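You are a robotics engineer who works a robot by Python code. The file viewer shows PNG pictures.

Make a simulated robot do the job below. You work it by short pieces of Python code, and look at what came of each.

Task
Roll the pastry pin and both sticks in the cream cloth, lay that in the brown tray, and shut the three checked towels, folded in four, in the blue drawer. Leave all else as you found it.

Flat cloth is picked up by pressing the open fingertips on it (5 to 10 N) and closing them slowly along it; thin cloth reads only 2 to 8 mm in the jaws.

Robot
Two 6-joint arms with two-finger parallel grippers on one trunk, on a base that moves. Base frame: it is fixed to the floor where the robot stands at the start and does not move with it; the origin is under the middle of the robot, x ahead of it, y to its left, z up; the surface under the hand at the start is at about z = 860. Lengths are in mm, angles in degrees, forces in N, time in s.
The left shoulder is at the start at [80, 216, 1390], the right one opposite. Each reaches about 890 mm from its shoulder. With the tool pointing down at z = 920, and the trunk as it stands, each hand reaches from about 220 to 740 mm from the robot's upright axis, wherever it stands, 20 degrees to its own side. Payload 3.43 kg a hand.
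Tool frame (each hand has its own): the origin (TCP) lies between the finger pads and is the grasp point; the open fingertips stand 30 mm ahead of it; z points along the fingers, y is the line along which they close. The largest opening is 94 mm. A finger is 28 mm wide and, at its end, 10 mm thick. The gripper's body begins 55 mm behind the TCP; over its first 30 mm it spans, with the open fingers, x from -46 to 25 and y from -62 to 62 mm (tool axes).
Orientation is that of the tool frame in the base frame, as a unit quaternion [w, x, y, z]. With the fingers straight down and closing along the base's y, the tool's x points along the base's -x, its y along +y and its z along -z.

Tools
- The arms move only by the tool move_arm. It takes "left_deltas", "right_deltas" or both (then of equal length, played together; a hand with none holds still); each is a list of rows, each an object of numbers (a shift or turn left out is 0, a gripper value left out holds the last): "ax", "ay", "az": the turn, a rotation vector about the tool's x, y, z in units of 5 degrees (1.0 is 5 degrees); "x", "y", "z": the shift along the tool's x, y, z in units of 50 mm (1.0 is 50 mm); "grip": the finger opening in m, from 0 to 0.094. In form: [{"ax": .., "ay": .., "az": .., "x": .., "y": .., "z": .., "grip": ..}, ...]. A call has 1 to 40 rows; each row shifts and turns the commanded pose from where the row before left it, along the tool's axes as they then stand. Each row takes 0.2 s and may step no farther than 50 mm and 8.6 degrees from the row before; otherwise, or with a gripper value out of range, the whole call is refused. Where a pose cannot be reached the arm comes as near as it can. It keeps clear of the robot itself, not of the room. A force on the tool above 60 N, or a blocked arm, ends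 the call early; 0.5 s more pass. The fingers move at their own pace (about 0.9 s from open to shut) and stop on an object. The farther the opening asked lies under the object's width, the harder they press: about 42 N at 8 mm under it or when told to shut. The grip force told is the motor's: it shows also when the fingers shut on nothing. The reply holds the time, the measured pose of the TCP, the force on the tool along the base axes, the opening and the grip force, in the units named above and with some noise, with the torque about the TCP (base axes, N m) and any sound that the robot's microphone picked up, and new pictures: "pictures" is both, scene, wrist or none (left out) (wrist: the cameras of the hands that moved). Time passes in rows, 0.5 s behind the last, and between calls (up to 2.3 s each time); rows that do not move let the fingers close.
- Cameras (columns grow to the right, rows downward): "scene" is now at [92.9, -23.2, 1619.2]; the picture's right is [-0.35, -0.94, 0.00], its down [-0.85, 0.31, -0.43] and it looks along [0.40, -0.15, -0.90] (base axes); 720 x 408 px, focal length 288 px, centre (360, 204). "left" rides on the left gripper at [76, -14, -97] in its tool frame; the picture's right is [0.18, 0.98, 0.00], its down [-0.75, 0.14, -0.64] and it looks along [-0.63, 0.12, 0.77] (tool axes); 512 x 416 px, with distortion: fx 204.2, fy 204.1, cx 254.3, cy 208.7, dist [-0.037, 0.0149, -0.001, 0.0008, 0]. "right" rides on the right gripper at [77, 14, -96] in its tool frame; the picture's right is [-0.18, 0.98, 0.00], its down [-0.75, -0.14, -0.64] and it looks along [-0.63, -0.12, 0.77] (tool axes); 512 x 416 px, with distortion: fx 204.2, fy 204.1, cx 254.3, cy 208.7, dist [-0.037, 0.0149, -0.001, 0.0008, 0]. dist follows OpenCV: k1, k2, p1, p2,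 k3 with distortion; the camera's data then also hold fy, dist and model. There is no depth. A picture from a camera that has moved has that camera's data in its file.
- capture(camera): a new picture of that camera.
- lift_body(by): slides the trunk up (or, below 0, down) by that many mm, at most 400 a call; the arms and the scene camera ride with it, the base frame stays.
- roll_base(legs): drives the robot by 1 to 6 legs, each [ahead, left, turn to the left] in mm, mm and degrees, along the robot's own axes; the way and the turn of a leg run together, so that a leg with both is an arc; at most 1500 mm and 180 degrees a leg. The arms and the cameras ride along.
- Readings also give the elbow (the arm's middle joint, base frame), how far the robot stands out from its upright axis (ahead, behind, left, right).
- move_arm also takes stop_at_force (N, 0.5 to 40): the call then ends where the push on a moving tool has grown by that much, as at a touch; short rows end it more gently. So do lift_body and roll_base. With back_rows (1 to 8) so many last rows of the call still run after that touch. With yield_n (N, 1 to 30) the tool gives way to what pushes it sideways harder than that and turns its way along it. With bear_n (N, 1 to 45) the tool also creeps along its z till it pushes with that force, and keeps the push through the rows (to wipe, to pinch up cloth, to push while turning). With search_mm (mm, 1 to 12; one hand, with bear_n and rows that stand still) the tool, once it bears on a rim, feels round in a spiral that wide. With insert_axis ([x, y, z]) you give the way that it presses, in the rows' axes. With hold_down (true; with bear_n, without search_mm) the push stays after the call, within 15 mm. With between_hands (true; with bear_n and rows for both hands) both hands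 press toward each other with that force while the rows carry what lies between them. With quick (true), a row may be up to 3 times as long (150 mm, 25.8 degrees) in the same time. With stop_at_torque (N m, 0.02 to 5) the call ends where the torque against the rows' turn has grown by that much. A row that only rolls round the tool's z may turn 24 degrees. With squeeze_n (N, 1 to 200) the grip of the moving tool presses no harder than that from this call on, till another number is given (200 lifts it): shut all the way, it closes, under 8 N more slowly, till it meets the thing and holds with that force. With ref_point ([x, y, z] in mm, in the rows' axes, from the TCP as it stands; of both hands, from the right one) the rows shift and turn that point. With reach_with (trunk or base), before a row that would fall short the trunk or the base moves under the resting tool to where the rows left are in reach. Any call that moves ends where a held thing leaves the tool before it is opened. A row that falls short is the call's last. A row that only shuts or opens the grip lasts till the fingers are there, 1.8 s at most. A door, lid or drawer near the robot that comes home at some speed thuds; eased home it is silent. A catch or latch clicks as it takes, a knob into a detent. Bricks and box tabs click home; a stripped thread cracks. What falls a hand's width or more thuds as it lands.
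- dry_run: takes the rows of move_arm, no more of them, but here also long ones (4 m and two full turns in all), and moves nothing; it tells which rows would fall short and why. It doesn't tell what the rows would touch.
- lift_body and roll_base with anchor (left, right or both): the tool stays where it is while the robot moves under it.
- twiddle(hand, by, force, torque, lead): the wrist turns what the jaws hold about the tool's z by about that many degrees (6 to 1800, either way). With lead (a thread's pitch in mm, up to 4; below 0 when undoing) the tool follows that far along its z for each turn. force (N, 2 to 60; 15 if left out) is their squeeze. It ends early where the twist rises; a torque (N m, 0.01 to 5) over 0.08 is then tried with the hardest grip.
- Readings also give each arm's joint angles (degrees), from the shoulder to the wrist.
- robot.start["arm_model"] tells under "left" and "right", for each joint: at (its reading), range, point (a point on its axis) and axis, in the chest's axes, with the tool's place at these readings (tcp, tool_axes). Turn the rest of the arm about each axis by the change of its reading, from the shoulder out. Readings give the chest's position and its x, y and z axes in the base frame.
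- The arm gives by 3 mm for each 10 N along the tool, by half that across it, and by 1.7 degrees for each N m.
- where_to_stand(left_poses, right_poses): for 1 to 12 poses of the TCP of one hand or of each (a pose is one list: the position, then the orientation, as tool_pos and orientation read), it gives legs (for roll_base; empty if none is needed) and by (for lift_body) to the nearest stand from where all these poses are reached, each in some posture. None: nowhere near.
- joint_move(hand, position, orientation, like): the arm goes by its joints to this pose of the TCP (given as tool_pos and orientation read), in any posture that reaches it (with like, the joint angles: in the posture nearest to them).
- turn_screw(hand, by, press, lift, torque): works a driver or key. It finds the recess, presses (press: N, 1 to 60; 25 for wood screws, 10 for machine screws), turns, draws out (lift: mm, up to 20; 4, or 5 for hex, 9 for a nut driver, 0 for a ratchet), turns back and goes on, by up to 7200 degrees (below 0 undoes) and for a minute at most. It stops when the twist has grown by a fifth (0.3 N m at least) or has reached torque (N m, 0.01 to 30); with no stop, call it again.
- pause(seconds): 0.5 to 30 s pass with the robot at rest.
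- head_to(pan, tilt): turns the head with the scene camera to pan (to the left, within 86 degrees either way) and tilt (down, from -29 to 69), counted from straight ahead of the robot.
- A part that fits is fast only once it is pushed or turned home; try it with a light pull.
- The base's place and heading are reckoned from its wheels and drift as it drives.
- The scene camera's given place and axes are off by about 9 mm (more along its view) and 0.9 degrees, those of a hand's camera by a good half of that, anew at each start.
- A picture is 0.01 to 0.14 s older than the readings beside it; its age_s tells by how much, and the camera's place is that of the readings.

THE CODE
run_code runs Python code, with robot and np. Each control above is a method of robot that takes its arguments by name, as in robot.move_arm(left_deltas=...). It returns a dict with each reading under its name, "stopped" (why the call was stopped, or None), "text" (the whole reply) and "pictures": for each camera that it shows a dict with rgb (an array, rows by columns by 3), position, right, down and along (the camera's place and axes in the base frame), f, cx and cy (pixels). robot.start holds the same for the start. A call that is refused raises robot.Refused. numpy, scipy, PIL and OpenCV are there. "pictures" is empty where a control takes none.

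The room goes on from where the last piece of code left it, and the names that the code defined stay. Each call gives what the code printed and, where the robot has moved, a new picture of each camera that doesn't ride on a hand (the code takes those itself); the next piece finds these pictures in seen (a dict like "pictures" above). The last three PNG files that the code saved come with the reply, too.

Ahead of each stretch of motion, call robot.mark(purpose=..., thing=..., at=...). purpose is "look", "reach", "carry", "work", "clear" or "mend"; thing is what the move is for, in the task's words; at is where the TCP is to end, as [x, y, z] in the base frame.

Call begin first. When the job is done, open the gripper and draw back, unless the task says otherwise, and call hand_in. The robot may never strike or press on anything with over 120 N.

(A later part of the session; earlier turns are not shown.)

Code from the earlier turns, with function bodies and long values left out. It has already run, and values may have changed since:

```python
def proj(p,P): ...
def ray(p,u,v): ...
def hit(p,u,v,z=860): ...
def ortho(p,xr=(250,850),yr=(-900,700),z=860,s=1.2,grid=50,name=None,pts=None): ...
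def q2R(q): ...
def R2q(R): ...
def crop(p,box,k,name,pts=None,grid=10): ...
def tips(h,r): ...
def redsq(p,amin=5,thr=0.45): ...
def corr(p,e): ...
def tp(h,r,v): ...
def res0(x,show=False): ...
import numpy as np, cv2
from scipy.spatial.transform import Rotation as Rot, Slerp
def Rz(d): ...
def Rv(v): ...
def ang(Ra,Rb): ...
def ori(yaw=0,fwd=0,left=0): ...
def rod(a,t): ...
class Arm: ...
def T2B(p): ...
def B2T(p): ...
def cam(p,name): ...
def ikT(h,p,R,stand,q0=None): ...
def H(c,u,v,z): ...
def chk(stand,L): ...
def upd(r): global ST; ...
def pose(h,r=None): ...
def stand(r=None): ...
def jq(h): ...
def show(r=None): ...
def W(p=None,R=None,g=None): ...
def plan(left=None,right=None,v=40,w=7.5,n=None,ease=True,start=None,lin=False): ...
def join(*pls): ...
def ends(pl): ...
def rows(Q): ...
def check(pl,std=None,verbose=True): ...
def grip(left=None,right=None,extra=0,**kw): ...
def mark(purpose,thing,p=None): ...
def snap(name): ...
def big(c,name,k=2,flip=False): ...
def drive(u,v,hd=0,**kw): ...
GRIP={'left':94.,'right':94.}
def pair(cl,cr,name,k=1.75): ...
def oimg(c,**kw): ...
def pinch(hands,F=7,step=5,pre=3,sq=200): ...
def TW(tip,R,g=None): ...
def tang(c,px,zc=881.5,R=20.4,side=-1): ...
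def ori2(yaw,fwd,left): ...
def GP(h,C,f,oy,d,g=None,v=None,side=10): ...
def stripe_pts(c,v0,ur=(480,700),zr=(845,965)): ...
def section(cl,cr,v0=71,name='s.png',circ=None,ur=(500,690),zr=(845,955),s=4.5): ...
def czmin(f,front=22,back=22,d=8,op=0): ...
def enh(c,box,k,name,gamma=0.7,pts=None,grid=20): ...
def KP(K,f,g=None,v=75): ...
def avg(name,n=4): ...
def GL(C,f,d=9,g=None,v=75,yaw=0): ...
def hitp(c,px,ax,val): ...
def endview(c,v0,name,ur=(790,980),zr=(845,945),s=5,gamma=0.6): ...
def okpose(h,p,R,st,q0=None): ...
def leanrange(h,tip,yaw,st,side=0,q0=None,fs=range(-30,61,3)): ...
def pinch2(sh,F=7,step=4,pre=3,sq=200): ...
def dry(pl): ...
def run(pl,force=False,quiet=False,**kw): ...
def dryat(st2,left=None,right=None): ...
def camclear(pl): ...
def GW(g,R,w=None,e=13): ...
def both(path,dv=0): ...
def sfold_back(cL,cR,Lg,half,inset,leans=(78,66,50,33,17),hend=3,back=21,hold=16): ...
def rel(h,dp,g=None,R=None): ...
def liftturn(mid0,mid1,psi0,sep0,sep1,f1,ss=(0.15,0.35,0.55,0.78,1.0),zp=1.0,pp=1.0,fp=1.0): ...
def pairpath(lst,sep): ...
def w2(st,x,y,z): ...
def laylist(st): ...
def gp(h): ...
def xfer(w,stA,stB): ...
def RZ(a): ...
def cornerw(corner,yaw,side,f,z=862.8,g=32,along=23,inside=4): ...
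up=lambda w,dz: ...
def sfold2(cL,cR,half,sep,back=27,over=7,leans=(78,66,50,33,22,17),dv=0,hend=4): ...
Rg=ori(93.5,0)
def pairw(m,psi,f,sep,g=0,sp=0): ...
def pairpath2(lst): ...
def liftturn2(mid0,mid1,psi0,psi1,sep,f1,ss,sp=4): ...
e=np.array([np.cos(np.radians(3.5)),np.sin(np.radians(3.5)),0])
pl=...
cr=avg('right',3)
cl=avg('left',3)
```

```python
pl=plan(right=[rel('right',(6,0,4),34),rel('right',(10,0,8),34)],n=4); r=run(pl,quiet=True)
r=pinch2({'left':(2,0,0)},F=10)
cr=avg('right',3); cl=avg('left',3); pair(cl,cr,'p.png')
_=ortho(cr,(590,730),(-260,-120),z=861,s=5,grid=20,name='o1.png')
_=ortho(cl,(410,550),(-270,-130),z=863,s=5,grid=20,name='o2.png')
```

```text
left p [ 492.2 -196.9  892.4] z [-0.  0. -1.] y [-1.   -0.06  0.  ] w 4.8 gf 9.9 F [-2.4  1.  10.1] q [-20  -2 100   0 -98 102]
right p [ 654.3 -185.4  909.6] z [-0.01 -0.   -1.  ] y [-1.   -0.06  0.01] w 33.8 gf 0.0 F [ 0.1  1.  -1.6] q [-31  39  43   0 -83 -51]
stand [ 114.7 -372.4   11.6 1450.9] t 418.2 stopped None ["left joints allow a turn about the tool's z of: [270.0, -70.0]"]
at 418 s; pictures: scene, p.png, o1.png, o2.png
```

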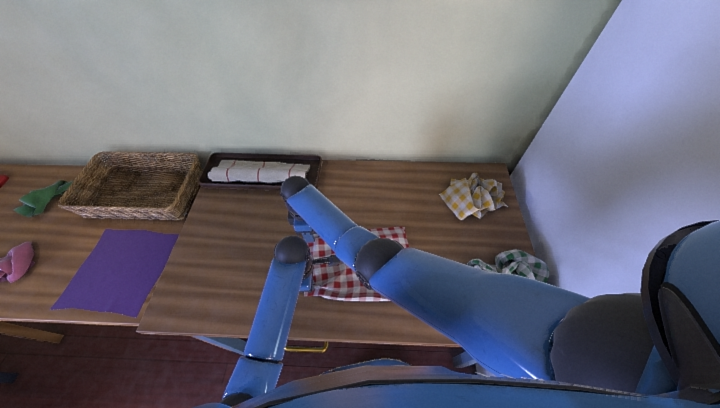

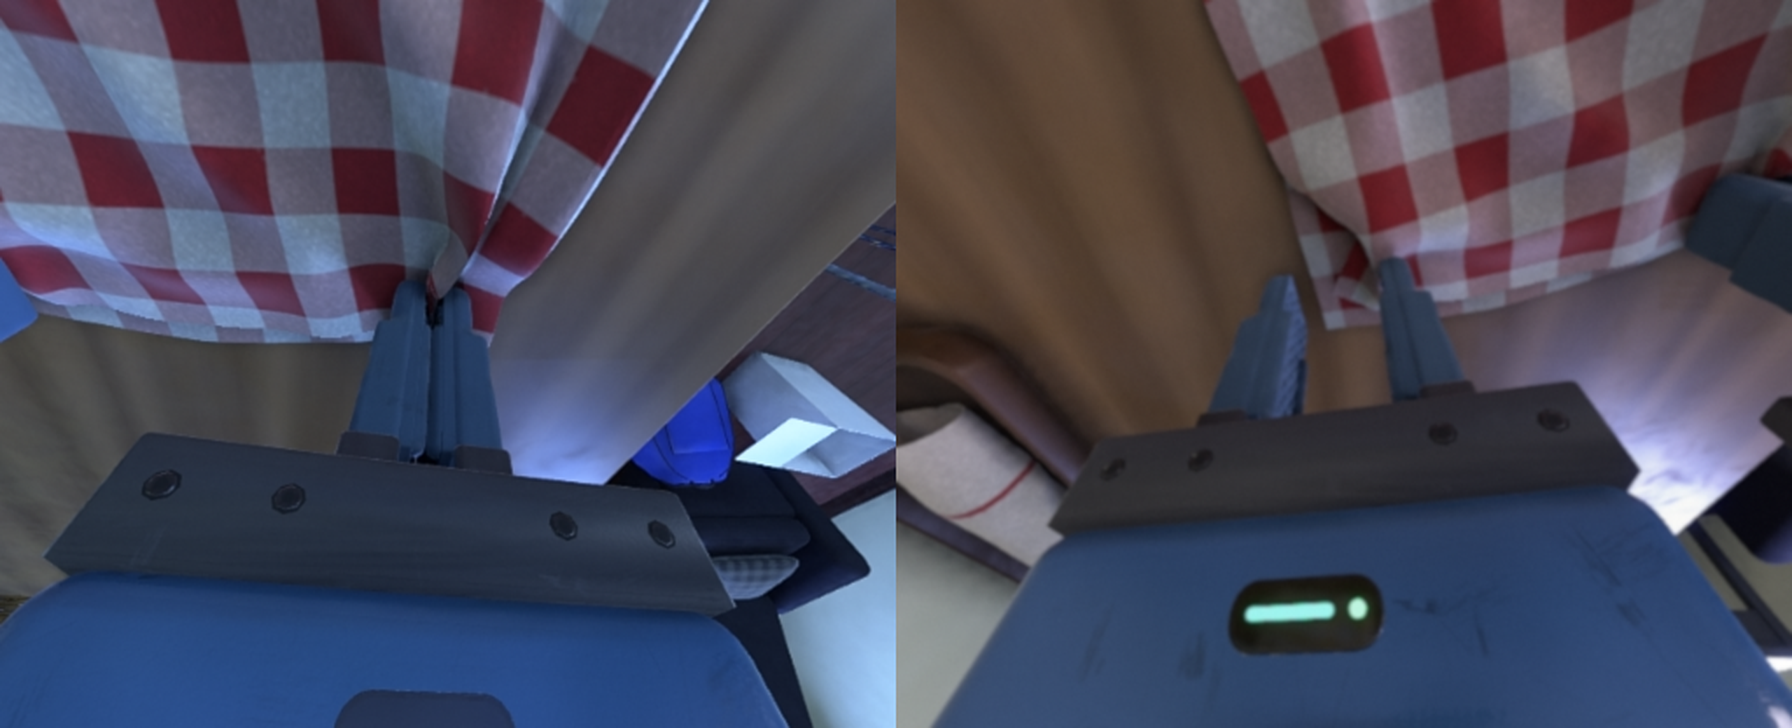

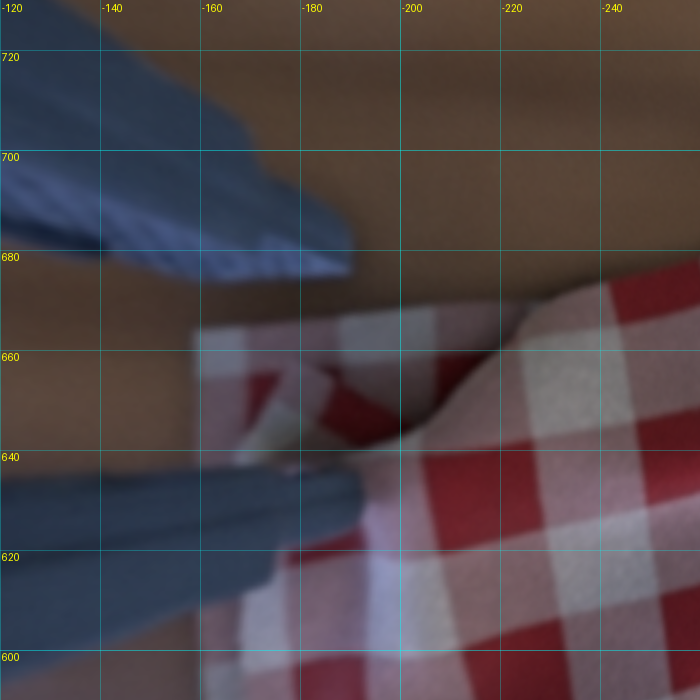

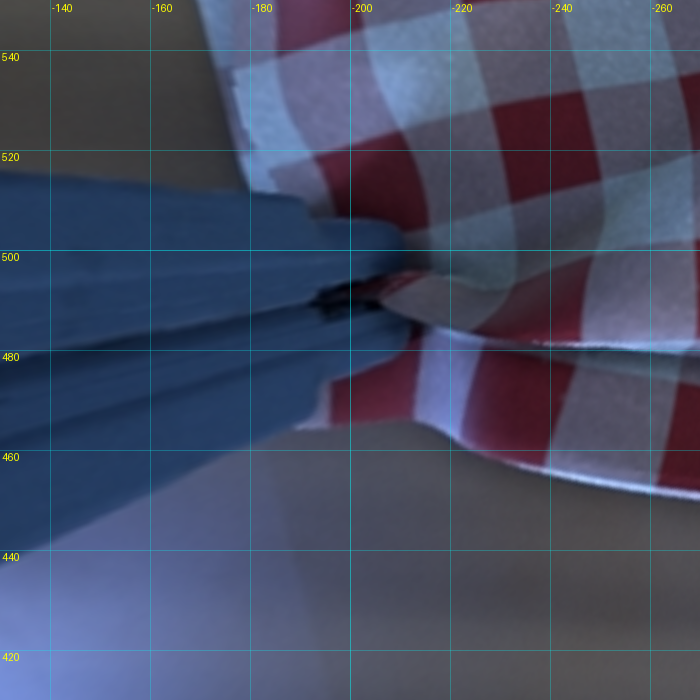

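```python
Rg2=ori(97,0)
pL,RL=pose('left')[:2]; gl=gp('left')
RLs=RL@Rot.from_euler('x',9,degrees=True).as_matrix(); print(RLs[:,2])
pl=plan(right=[TW((640,-175,885),Rg2,38),TW((638.5,-174.5,864),Rg2,38)],left=[GW(gl+[0,0,2],RLs,0),GW(gl+[0,0,2.5],RLs,0)],n=7)
r=run(pl,quiet=True); show()
cr=avg('right',3)
_=ortho(cr,(570,710),(-250,-110),z=861,s=5,grid=20,name='o1.png')
```

```text
[ 0.15335586  0.0096208  -0.98812419]
left p [ 487.6 -197.1  893.9] z [ 0.15  0.   -0.99] y [-0.99 -0.07 -0.15] w 4.3 gf 8.8 F [1.5 1.  8.5] q [-21  -7 106  -2 -90 103]
right p [ 638.7 -174.1  893.5] z [ 0.01 -0.   -1.  ] y [-0.99 -0.12 -0.01] w 37.0 gf 0.0 F [-0.1  1.3 -0.1] q [-33  39  41   0 -80 -52]
stand [ 115.1 -372.3   11.6 1450.9] t 420.2 stopped None ["left joints allow a turn about the tool's z of: [270.0, -60.0]", "right joints allow a turn about the tool's z of: [220.0, -120.0]"]
at 420 s; pictures: scene, o1.png
```

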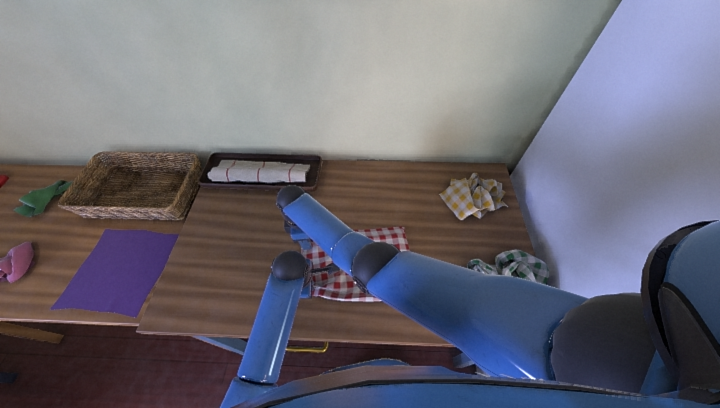

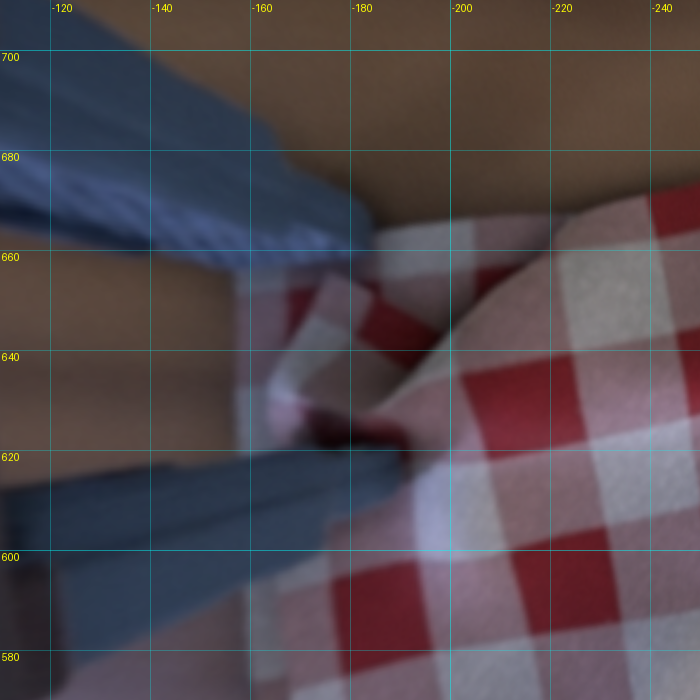

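```python
def pinch3(sh,F=10,step=4,pre=3,sq=200,presh=None):
    a={}
    n=max(int(np.ceil((GRIP[h]-12)/step)) for h in sh)
    for h,s in sh.items():
        R=pose(h)[1]; d=R.T@np.array(s,float); g0=GRIP[h]
        p0=R.T@np.array((presh or {}).get(h,(0,0,0)),float)
        gs=np.linspace(g0,12,n+1); rws=[{'x':float(p0[0]/50),'y':float(p0[1]/50)}]+[{'x':0.0}]*(pre-1)
        for i in range(n):
            k=(gs[i]-gs[i+1])/(g0-2)
            rws.append({'grip':float(gs[i+1])/1000,'x':float(d[0]*k/50),'y':float(d[1]*k/50)})
        k=10/(g0-2)
        rws+=[{'grip':0.0,'x':float(d[0]*k/50),'y':float(d[1]*k/50)},{'x':0.0},{'x':0.0}]
        a[h+'_deltas']=rws; GRIP[h]=0
    r=upd(robot.move_arm(**a,bear_n=F,squeeze_n=sq)); show(); return r
e=np.array([np.cos(np.radians(7)),np.sin(np.radians(7)),0])
r=pinch3({'right':-8*e},F=10,presh={'right':-3.5*e})
cr=avg('right',3); cl=avg('left',3); pair(cl,cr,'p.png')
_=ortho(cr,(570,710),(-250,-110),z=861,s=5,grid=20,name='o1.png')
```

```text
left p [ 487.5 -197.4  894. ] z [ 0.16  0.   -0.99] y [-0.99 -0.06 -0.16] w 4.3 gf 8.8 F [2.6 1.  7.8] q [-21  -7 106  -2 -90 103]
right p [ 628.6 -174.4  892.2] z [ 0.01  0.01 -1.  ] y [-0.99 -0.12 -0.01] w 3.4 gf 9.9 F [1.7 4.  8.9] q [-34  36  45   0 -81 -52]
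stand [ 114.4 -372.7   11.6 1450.9] t 423.5 stopped None ["right joints allow a turn about the tool's z of: [220.0, -120.0]"]
at 424 s; pictures: scene, p.png, o1.png
```

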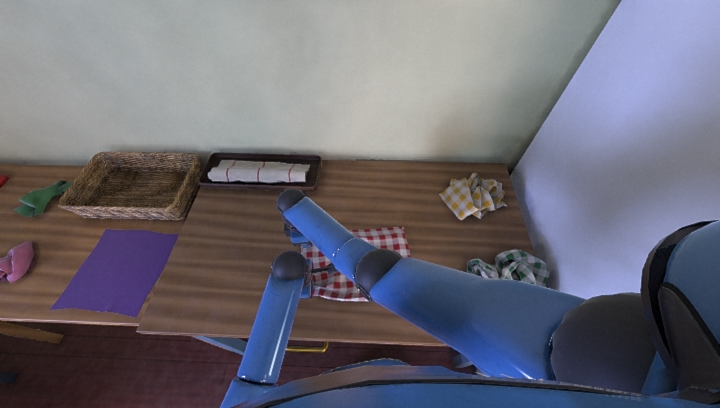

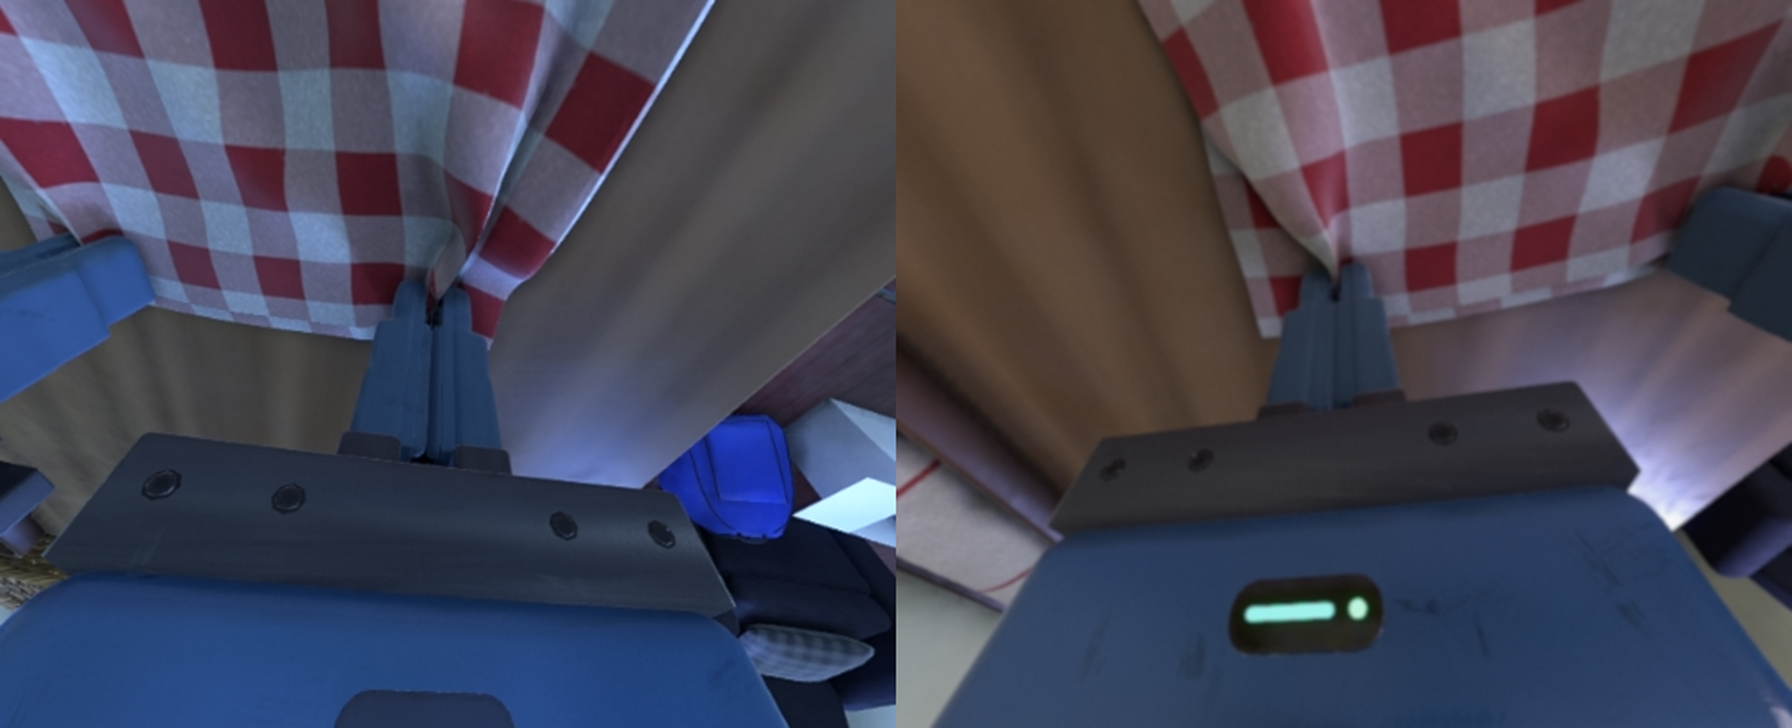

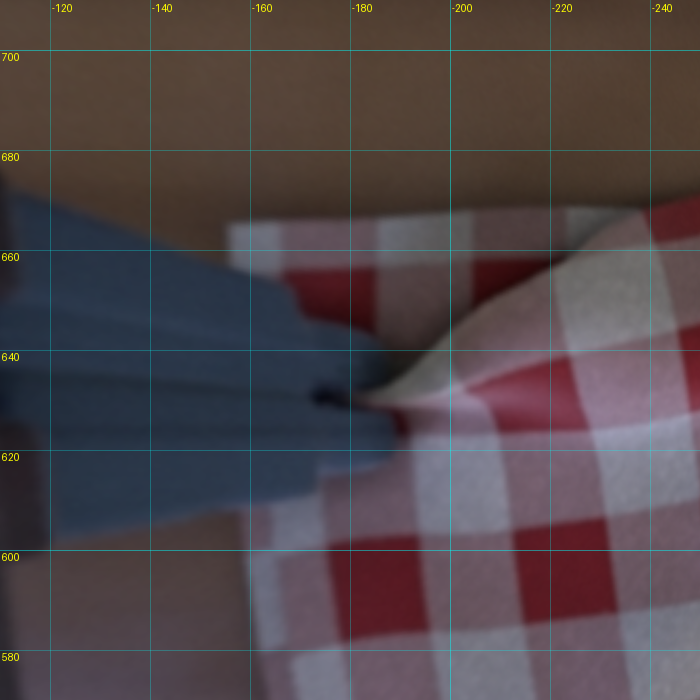

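```python
def rx(a): return Rot.from_euler('x',a,degrees=True).as_matrix()
Rt=ori(95,0)@rx(-1.3); print(Rt[:,1])
if Rt[2,1]<0: Rt=ori(95,0)@rx(1.3); print(Rt[:,1])
pl=plan(right=[TW((629,-174,869),Rt,0),TW((630,-173,870),Rt,46),TW((630,-172,864),Rt,46)],n=8)
r=run(pl,quiet=True); show(); print(pose('right')[1][:,1].round(4))
cr=avg('right',3)
_=ortho(cr,(570,710),(-250,-110),z=861,s=5,grid=20,name='o1.png')
```

```text
[-0.99593829 -0.08713331  0.02268733]
left p [ 487.7 -197.3  894. ] z [ 0.16  0.   -0.99] y [-0.99 -0.06 -0.16] w 4.3 gf 7.6 F [2.5 1.  7.6] q [-21  -7 106  -2 -90 103]
right p [ 629.3 -173.6  892.1] z [-0.02 -0.01 -1.  ] y [-1.   -0.09  0.02] w 45.1 gf 0.1 F [-2.   0.1  9.8] q [-33  39  40   0 -80 -50]
stand [ 114.  -373.5   11.6 1451.1] t 426.1 stopped None ["right joints allow a turn about the tool's z of: [220.0, -120.0]"]
[-0.9959 -0.0877  0.0238]
at 426 s; pictures: scene, o1.png
```

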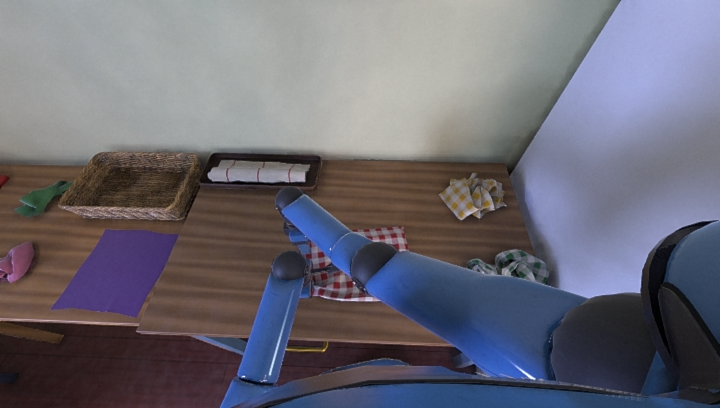

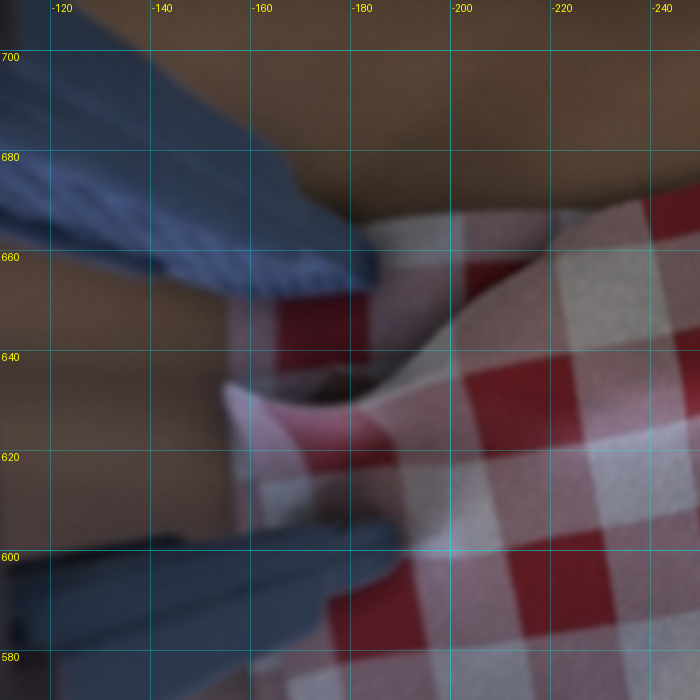

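```python
e=np.array([np.cos(np.radians(5)),np.sin(np.radians(5)),0])
r=pinch3({'right':-7*e},F=10,pre=1)
cr=avg('right',3); cl=avg('left',3); pair(cl,cr,'p.png')
_=ortho(cr,(570,710),(-250,-110),z=861,s=5,grid=20,name='o1.png')
```

```text
left p [ 488.5 -197.   894.1] z [ 0.16  0.   -0.99] y [-0.99 -0.06 -0.16] w 4.6 gf 9.5 F [4.4 1.8 7.3] q [-21  -7 106  -2 -90 103]
right p [ 622.2 -173.4  892. ] z [-0.02 -0.   -1.  ] y [-1.   -0.09  0.02] w 7.7 gf 18.0 F [-0.4  0.7  9.9] q [-34  37  43   1 -82 -50]
stand [ 114.3 -372.9   11.6 1450.9] t 429.2 stopped None ["right joints allow a turn about the tool's z of: [220.0, -120.0]"]
at 429 s; pictures: scene, p.png, o1.png
```

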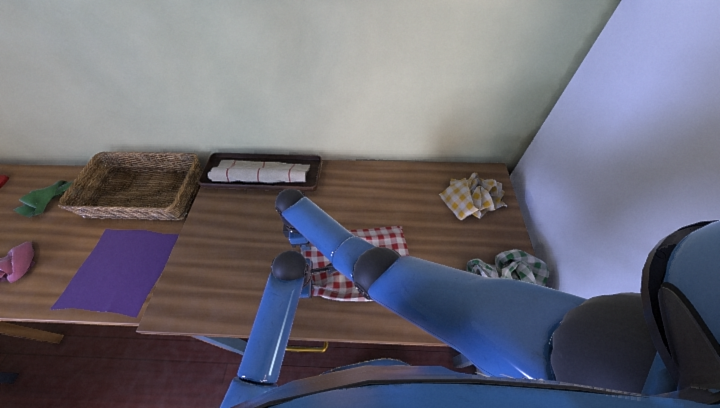

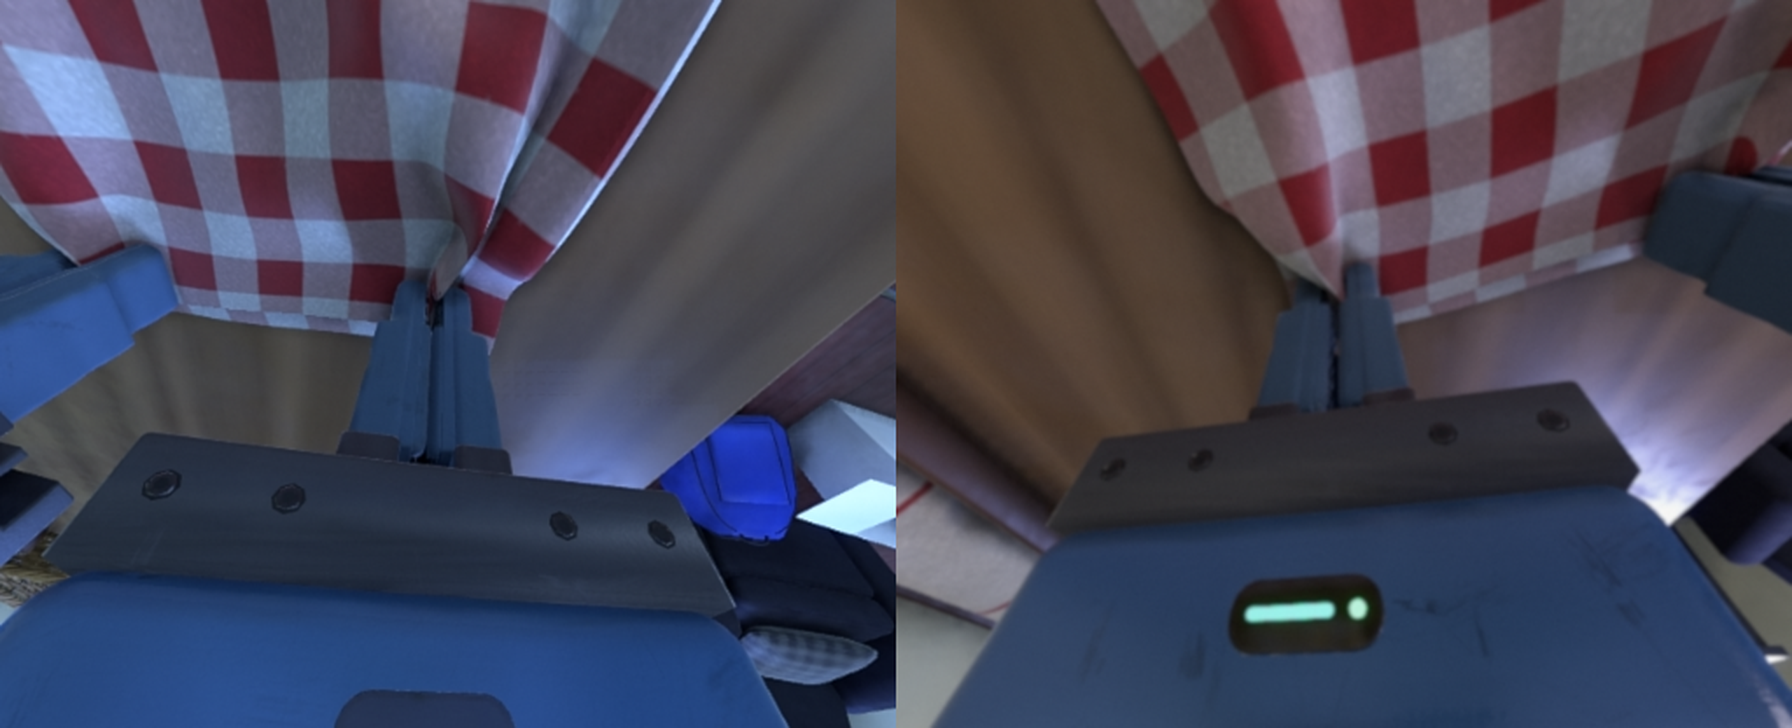

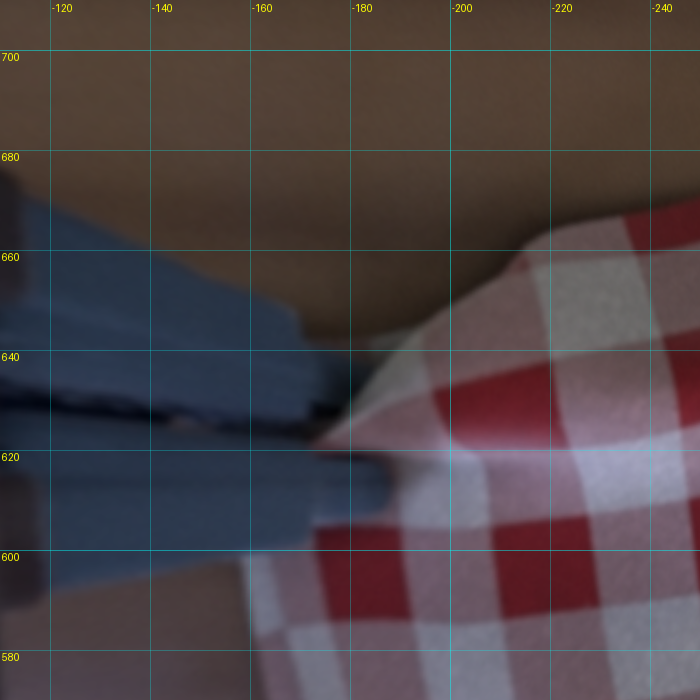

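```python
st=stand(); gL,gR=gp('left'),gp('right'); m=(gL+gR)/2; m[2]=864; sep=np.linalg.norm((gL-gR)[:2]); print(m,sep,gL,gR)
lst=liftturn2(m,w2(st,575,0,1215),99,st[2],sep-1,78,(0.07,0.2,0.35,0.55,0.78,1.0),sp=10)
L,Rr=pairpath2(lst)
pl=plan(left=L,right=Rr,v=22); print(len(pl['left'])); d=dry(pl)
```

```text
[ 558.32342917 -198.12403063  864.        ] 130.59637975457088 [ 494.07728986 -209.79824091  864.55067156] [ 622.56956847 -186.44982035  862.02657148]
21
DRY: every row is in reach
at 429 s; pictures: scene
```

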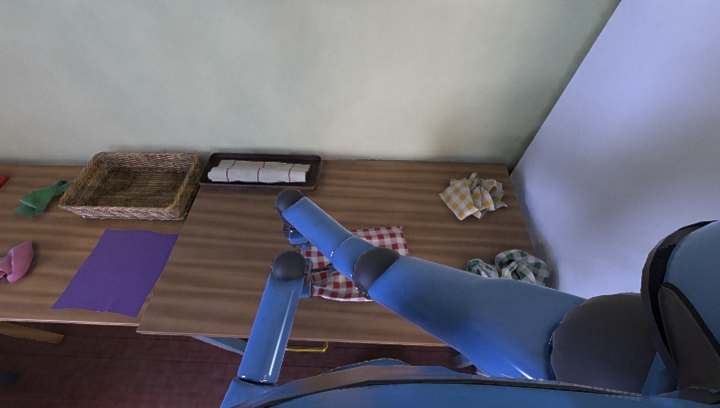

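```python
mark('work','red checked towel',w2(st,550,0,1234))
r=run(pl,quiet=True); show()
c=avg('scene',8); enh(c,(250,120,420,270),6,'e1.png')
cr=avg('right',3); cl=avg('left',3); pair(cl,cr,'p.png')
```

```text
left p [ 639.3 -195.2 1230.3] z [ 0.98  0.02 -0.21] y [-0.03  1.   -0.03] w 4.1 gf 7.1 F [ 0.2  1.2 -4.4] q [-22  -1 133 -14 -56  13]
right p [ 667.2 -329.8 1228.5] z [ 0.91  0.36 -0.21] y [-0.36  0.93  0.04] w 7.0 gf 15.1 F [-1.  -0.6 -8. ] q [-22  -1 133 -14 -55  13]
stand [ 116.  -372.2   11.6 1450.9] t 433.7 stopped None ["left joints allow a turn about the tool's z of: [180.0, -160.0]", "right joints allow a turn about the tool's z of: [160.0, -180.0]"]
at 434 s; pictures: scene, e1.png, p.png
```

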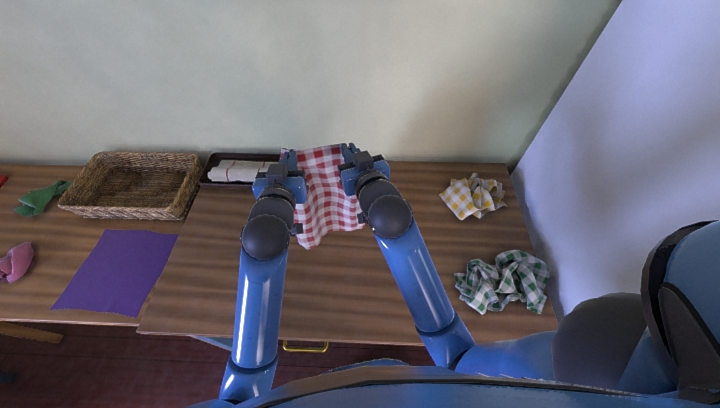

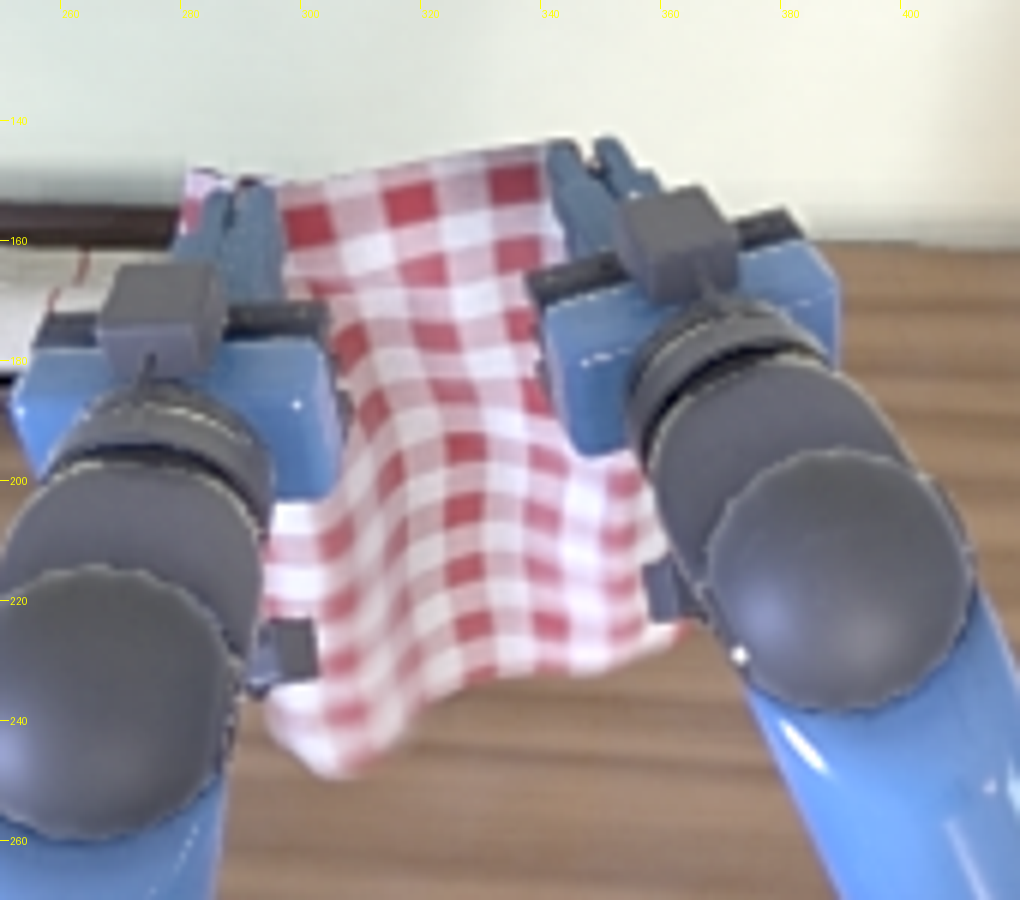

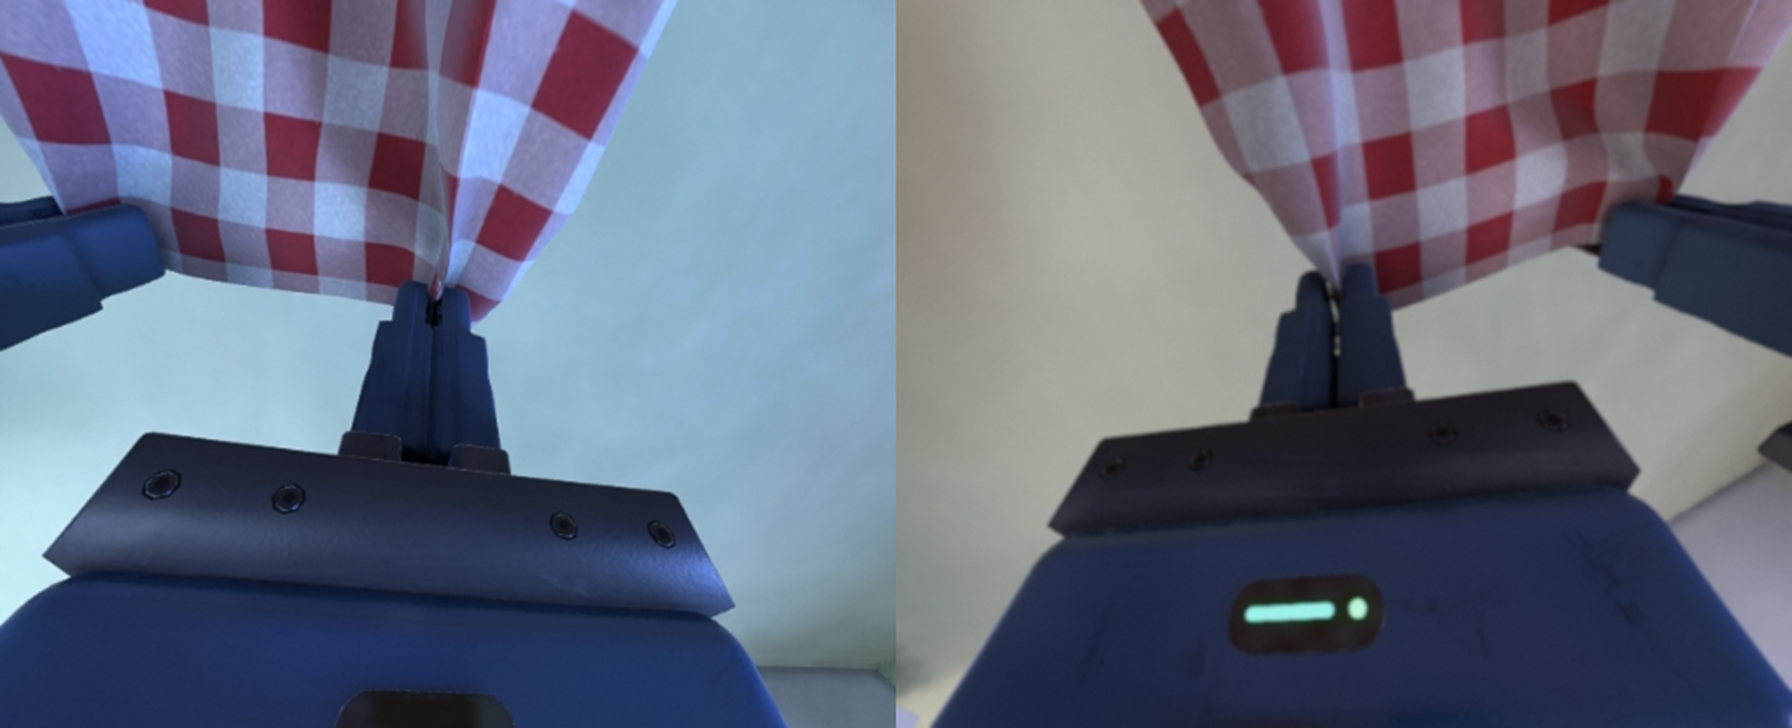

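```python
def recam(c,h,p_old,R_old):
    p,R=pose(h)[:2]; M=R_old@R.T; d=dict(c)
    d['position']=np.array(p_old)+M@(c['position']-p)
    for k in ('right','down','along'): d[k]=M@c[k]
    return d
co=recam(cl,'left',(481.7,-198.3,954.6),ori(93.5,0))
for nm,px in (('backpack',(660/1.75,365/1.75)),('backpack',(718/1.75,372/1.75)),('box',(750/1.75,343/1.75)),('box',(812/1.75,358/1.75))): print(nm,hit(co,*px,z=0).round())
for u0 in (-150,-120,-90):
    st4=(u0,135,0,1451)
    lst,_,_=sfold2((480,255),(480,15),167,130,back=24,leans=(70,60,48,33,22,17))
    L,Rr=pairpath2([((505,135,1195),0,78,130,10),((440,135,1150),0,76,130,10)]+[l+(8,) for l in lst])
    print(u0,dryat(st4,left=L,right=Rr)[:200])
print(np.round([l[0] for l in lst]))
```

```text
backpack [-526.  367.    0.]
backpack [-773.  341.    0.]
box [-786.  191.    0.]
box [-1075.   190.     0.]
-150 every row is in reach
-120 every row is in reach
-90 every row is in reach
[[ 313.  135. 1018.]
 [ 349.  135.  981.]
 [ 384.  135.  944.]
 [ 420.  135.  906.]
 [ 463.  135.  881.]
 [ 456.  135.  865.]]
at 437 s; pictures: scene
```

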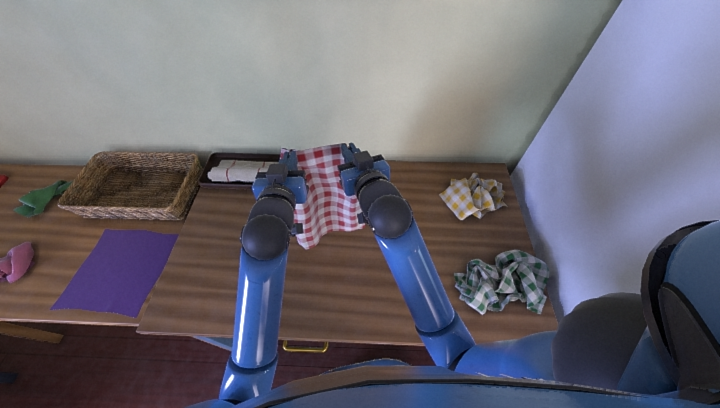

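```python
mark('look','floor behind the robot',pose('left')[0])
r=upd(robot.head_to(pan=86,tilt=45))
c=avg('scene',4); big(c,'s.png')
_=ortho(c,(-1200,400),(-400,1200),z=0,s=0.6,grid=100,name='o.png')
```

```text
at 439 s; pictures: scene, s.png, o.png
```

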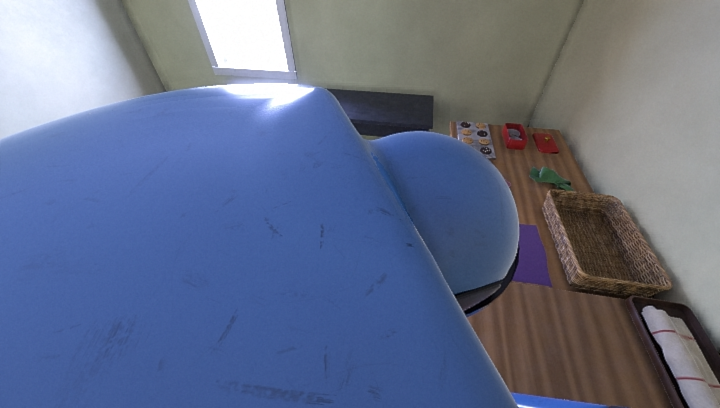

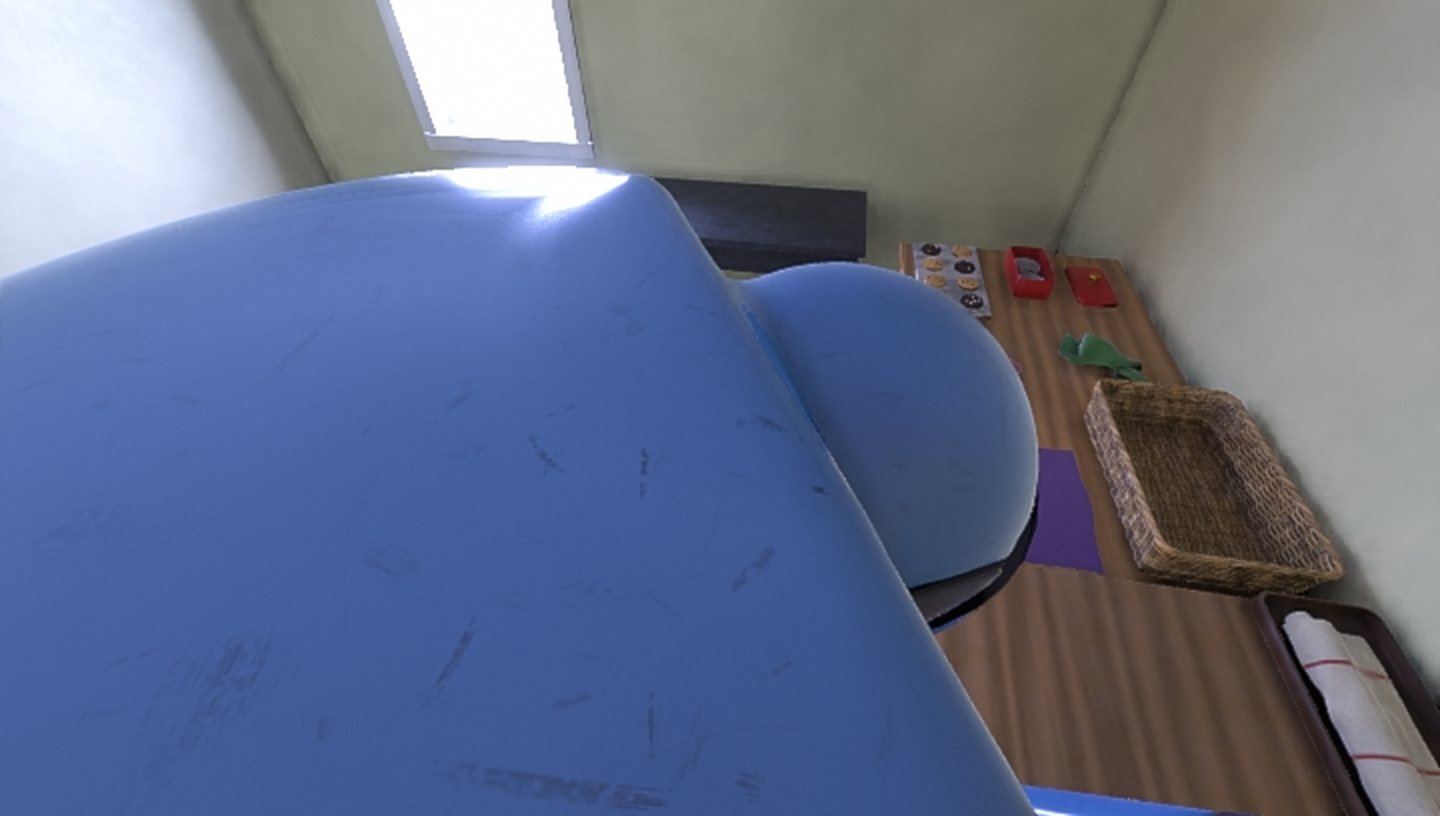

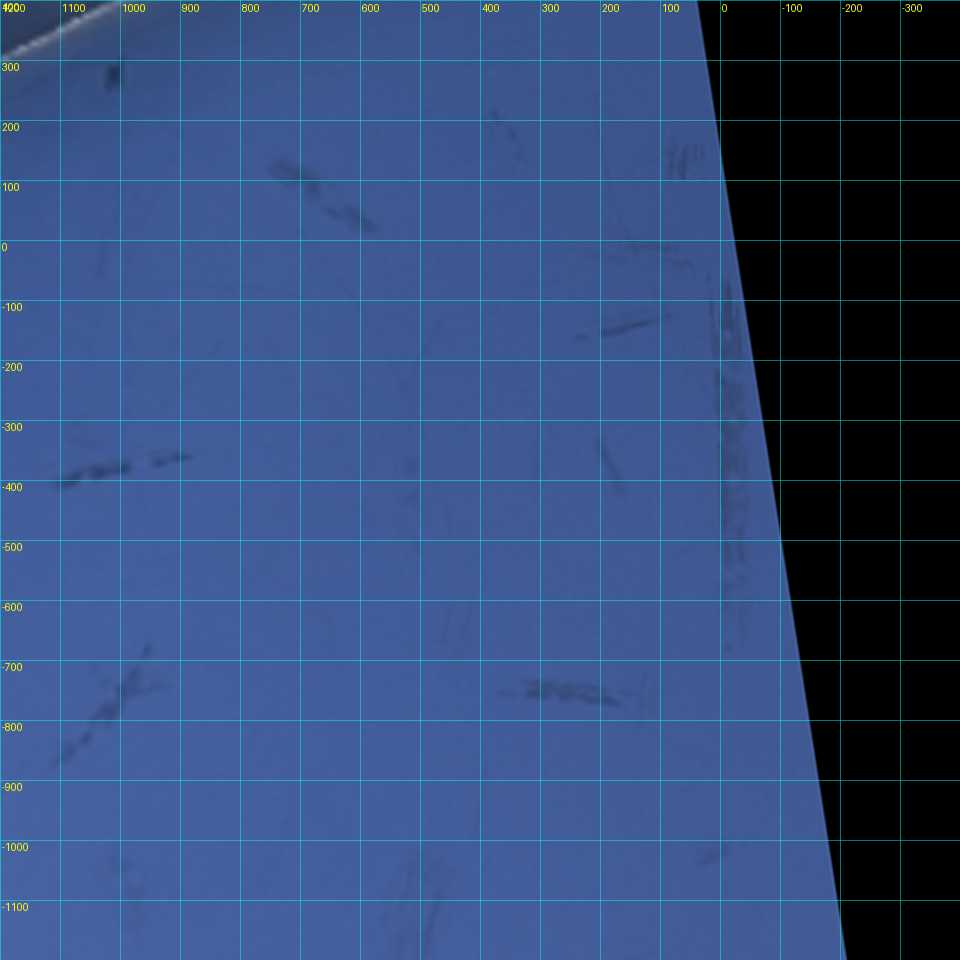

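```python
st4=(-70,0,11.6,1451)
lst,_,_=sfold2((480,245),(480,5),167,130,back=24,leans=(70,60,48,33,22,17))
L,Rr=pairpath2([((497,122,1195),0,78,130,10),((440,124,1150),0,76,130,10)]+[l+(8,) for l in lst])
print(dryat(st4,left=L,right=Rr)[:200])
mark('carry','red checked towel',(470,120,1230))
r=upd(robot.head_to(pan=-8,tilt=60))
drive(*st4[:3])
c=avg('scene',6); big(c,'s.png')
```

```text
right hand would fall short: row 3 (row 3: the arm would meet the robot's body; short by 25.0 mm and 1.0 degrees; another posture of the arm reaches the last pose; with reach_with the robot looks for 
left p [ 457.8  180.1 1229.5] z [ 0.98  0.02 -0.21] y [-0.03  1.   -0.03] w 4.1 gf 7.0 F [-0.4  1.4 -1.7] q [-22  -1 133 -15 -56  13]
right p [ 485.4   45.2 1228.2] z [ 0.91  0.36 -0.21] y [-0.36  0.93  0.04] w 7.0 gf 15.0 F [-0.6 -0.8 -7.5] q [-22  -1 133 -14 -55  13]
stand [ -65.6    4.3   11.4 1450.9] t 444.4 stopped None []
at 445 s; pictures: scene, s.png
```

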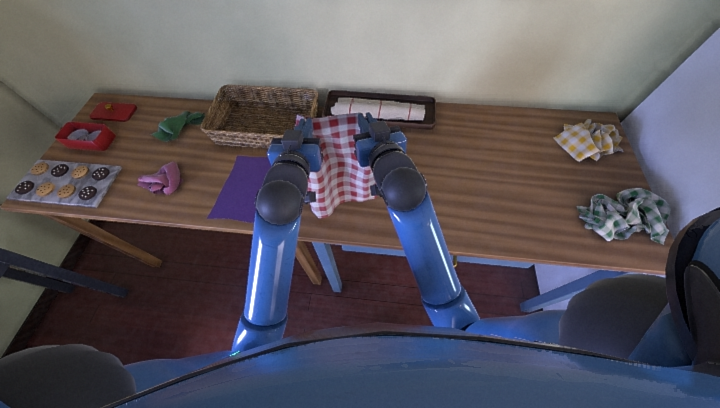

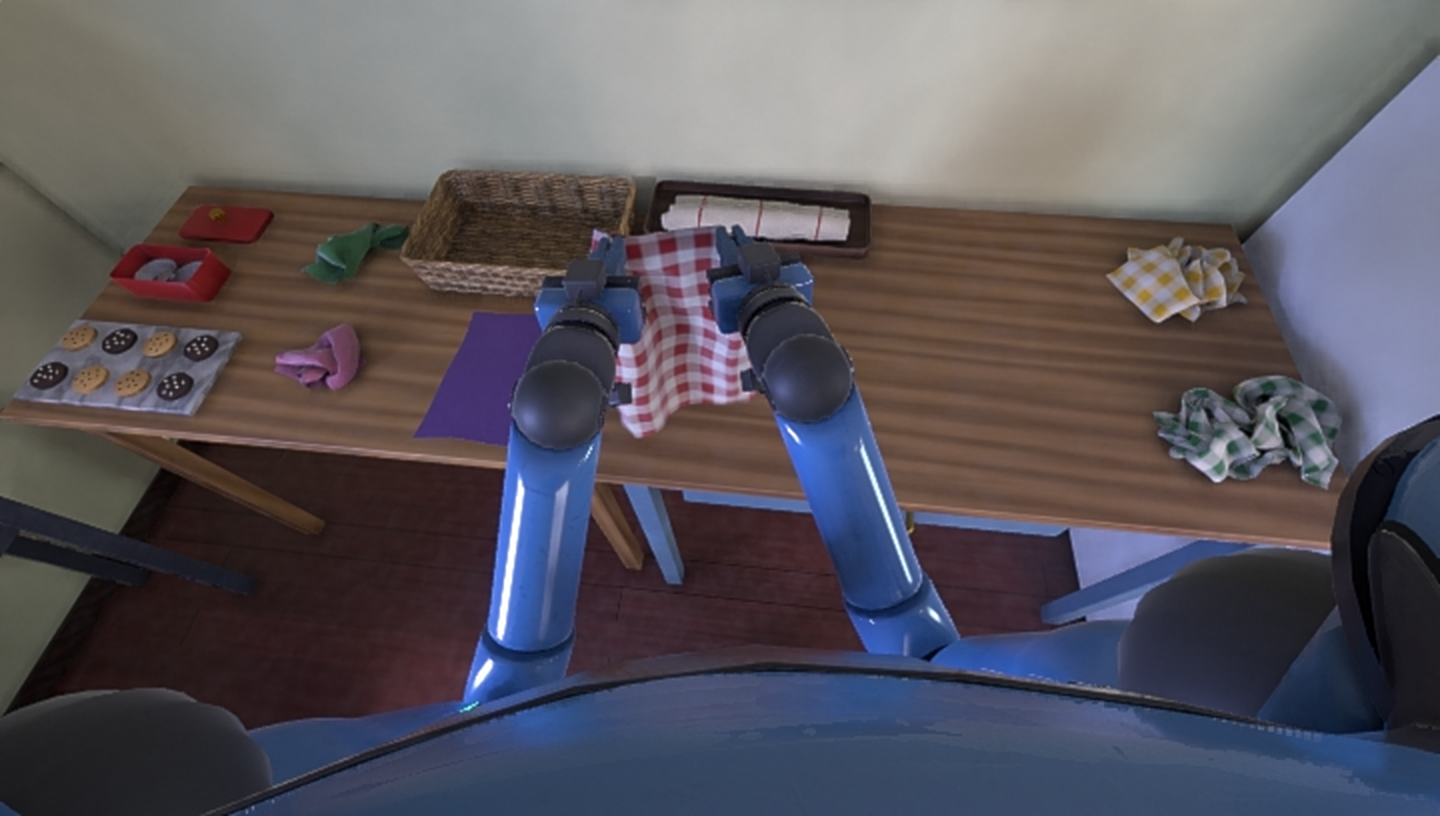

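```python
_=ortho(c,(280,700),(-300,350),z=860,s=2,grid=20,name='o.png')
for vc in (115,95):
  for la in (60,50,42):
    lst,_,_=sfold2((480,vc+120),(480,vc-120),167,130,back=24,leans=(la,la-4,la-12,30,22,17))
    L,Rr=pairpath2([((497,vc,1195),0,78,130,10),((440,vc,1150),0,72,130,10)]+[l+(8,) for l in lst])
    print(vc,la,dryat(stand(),left=L,right=Rr)[:160])
```

```text
115 60 every row is in reach
115 50 every row is in reach
115 42 every row is in reach
95 60 every row is in reach
95 50 every row is in reach
95 42 every row is in reach
at 447 s; pictures: scene, o.png
```

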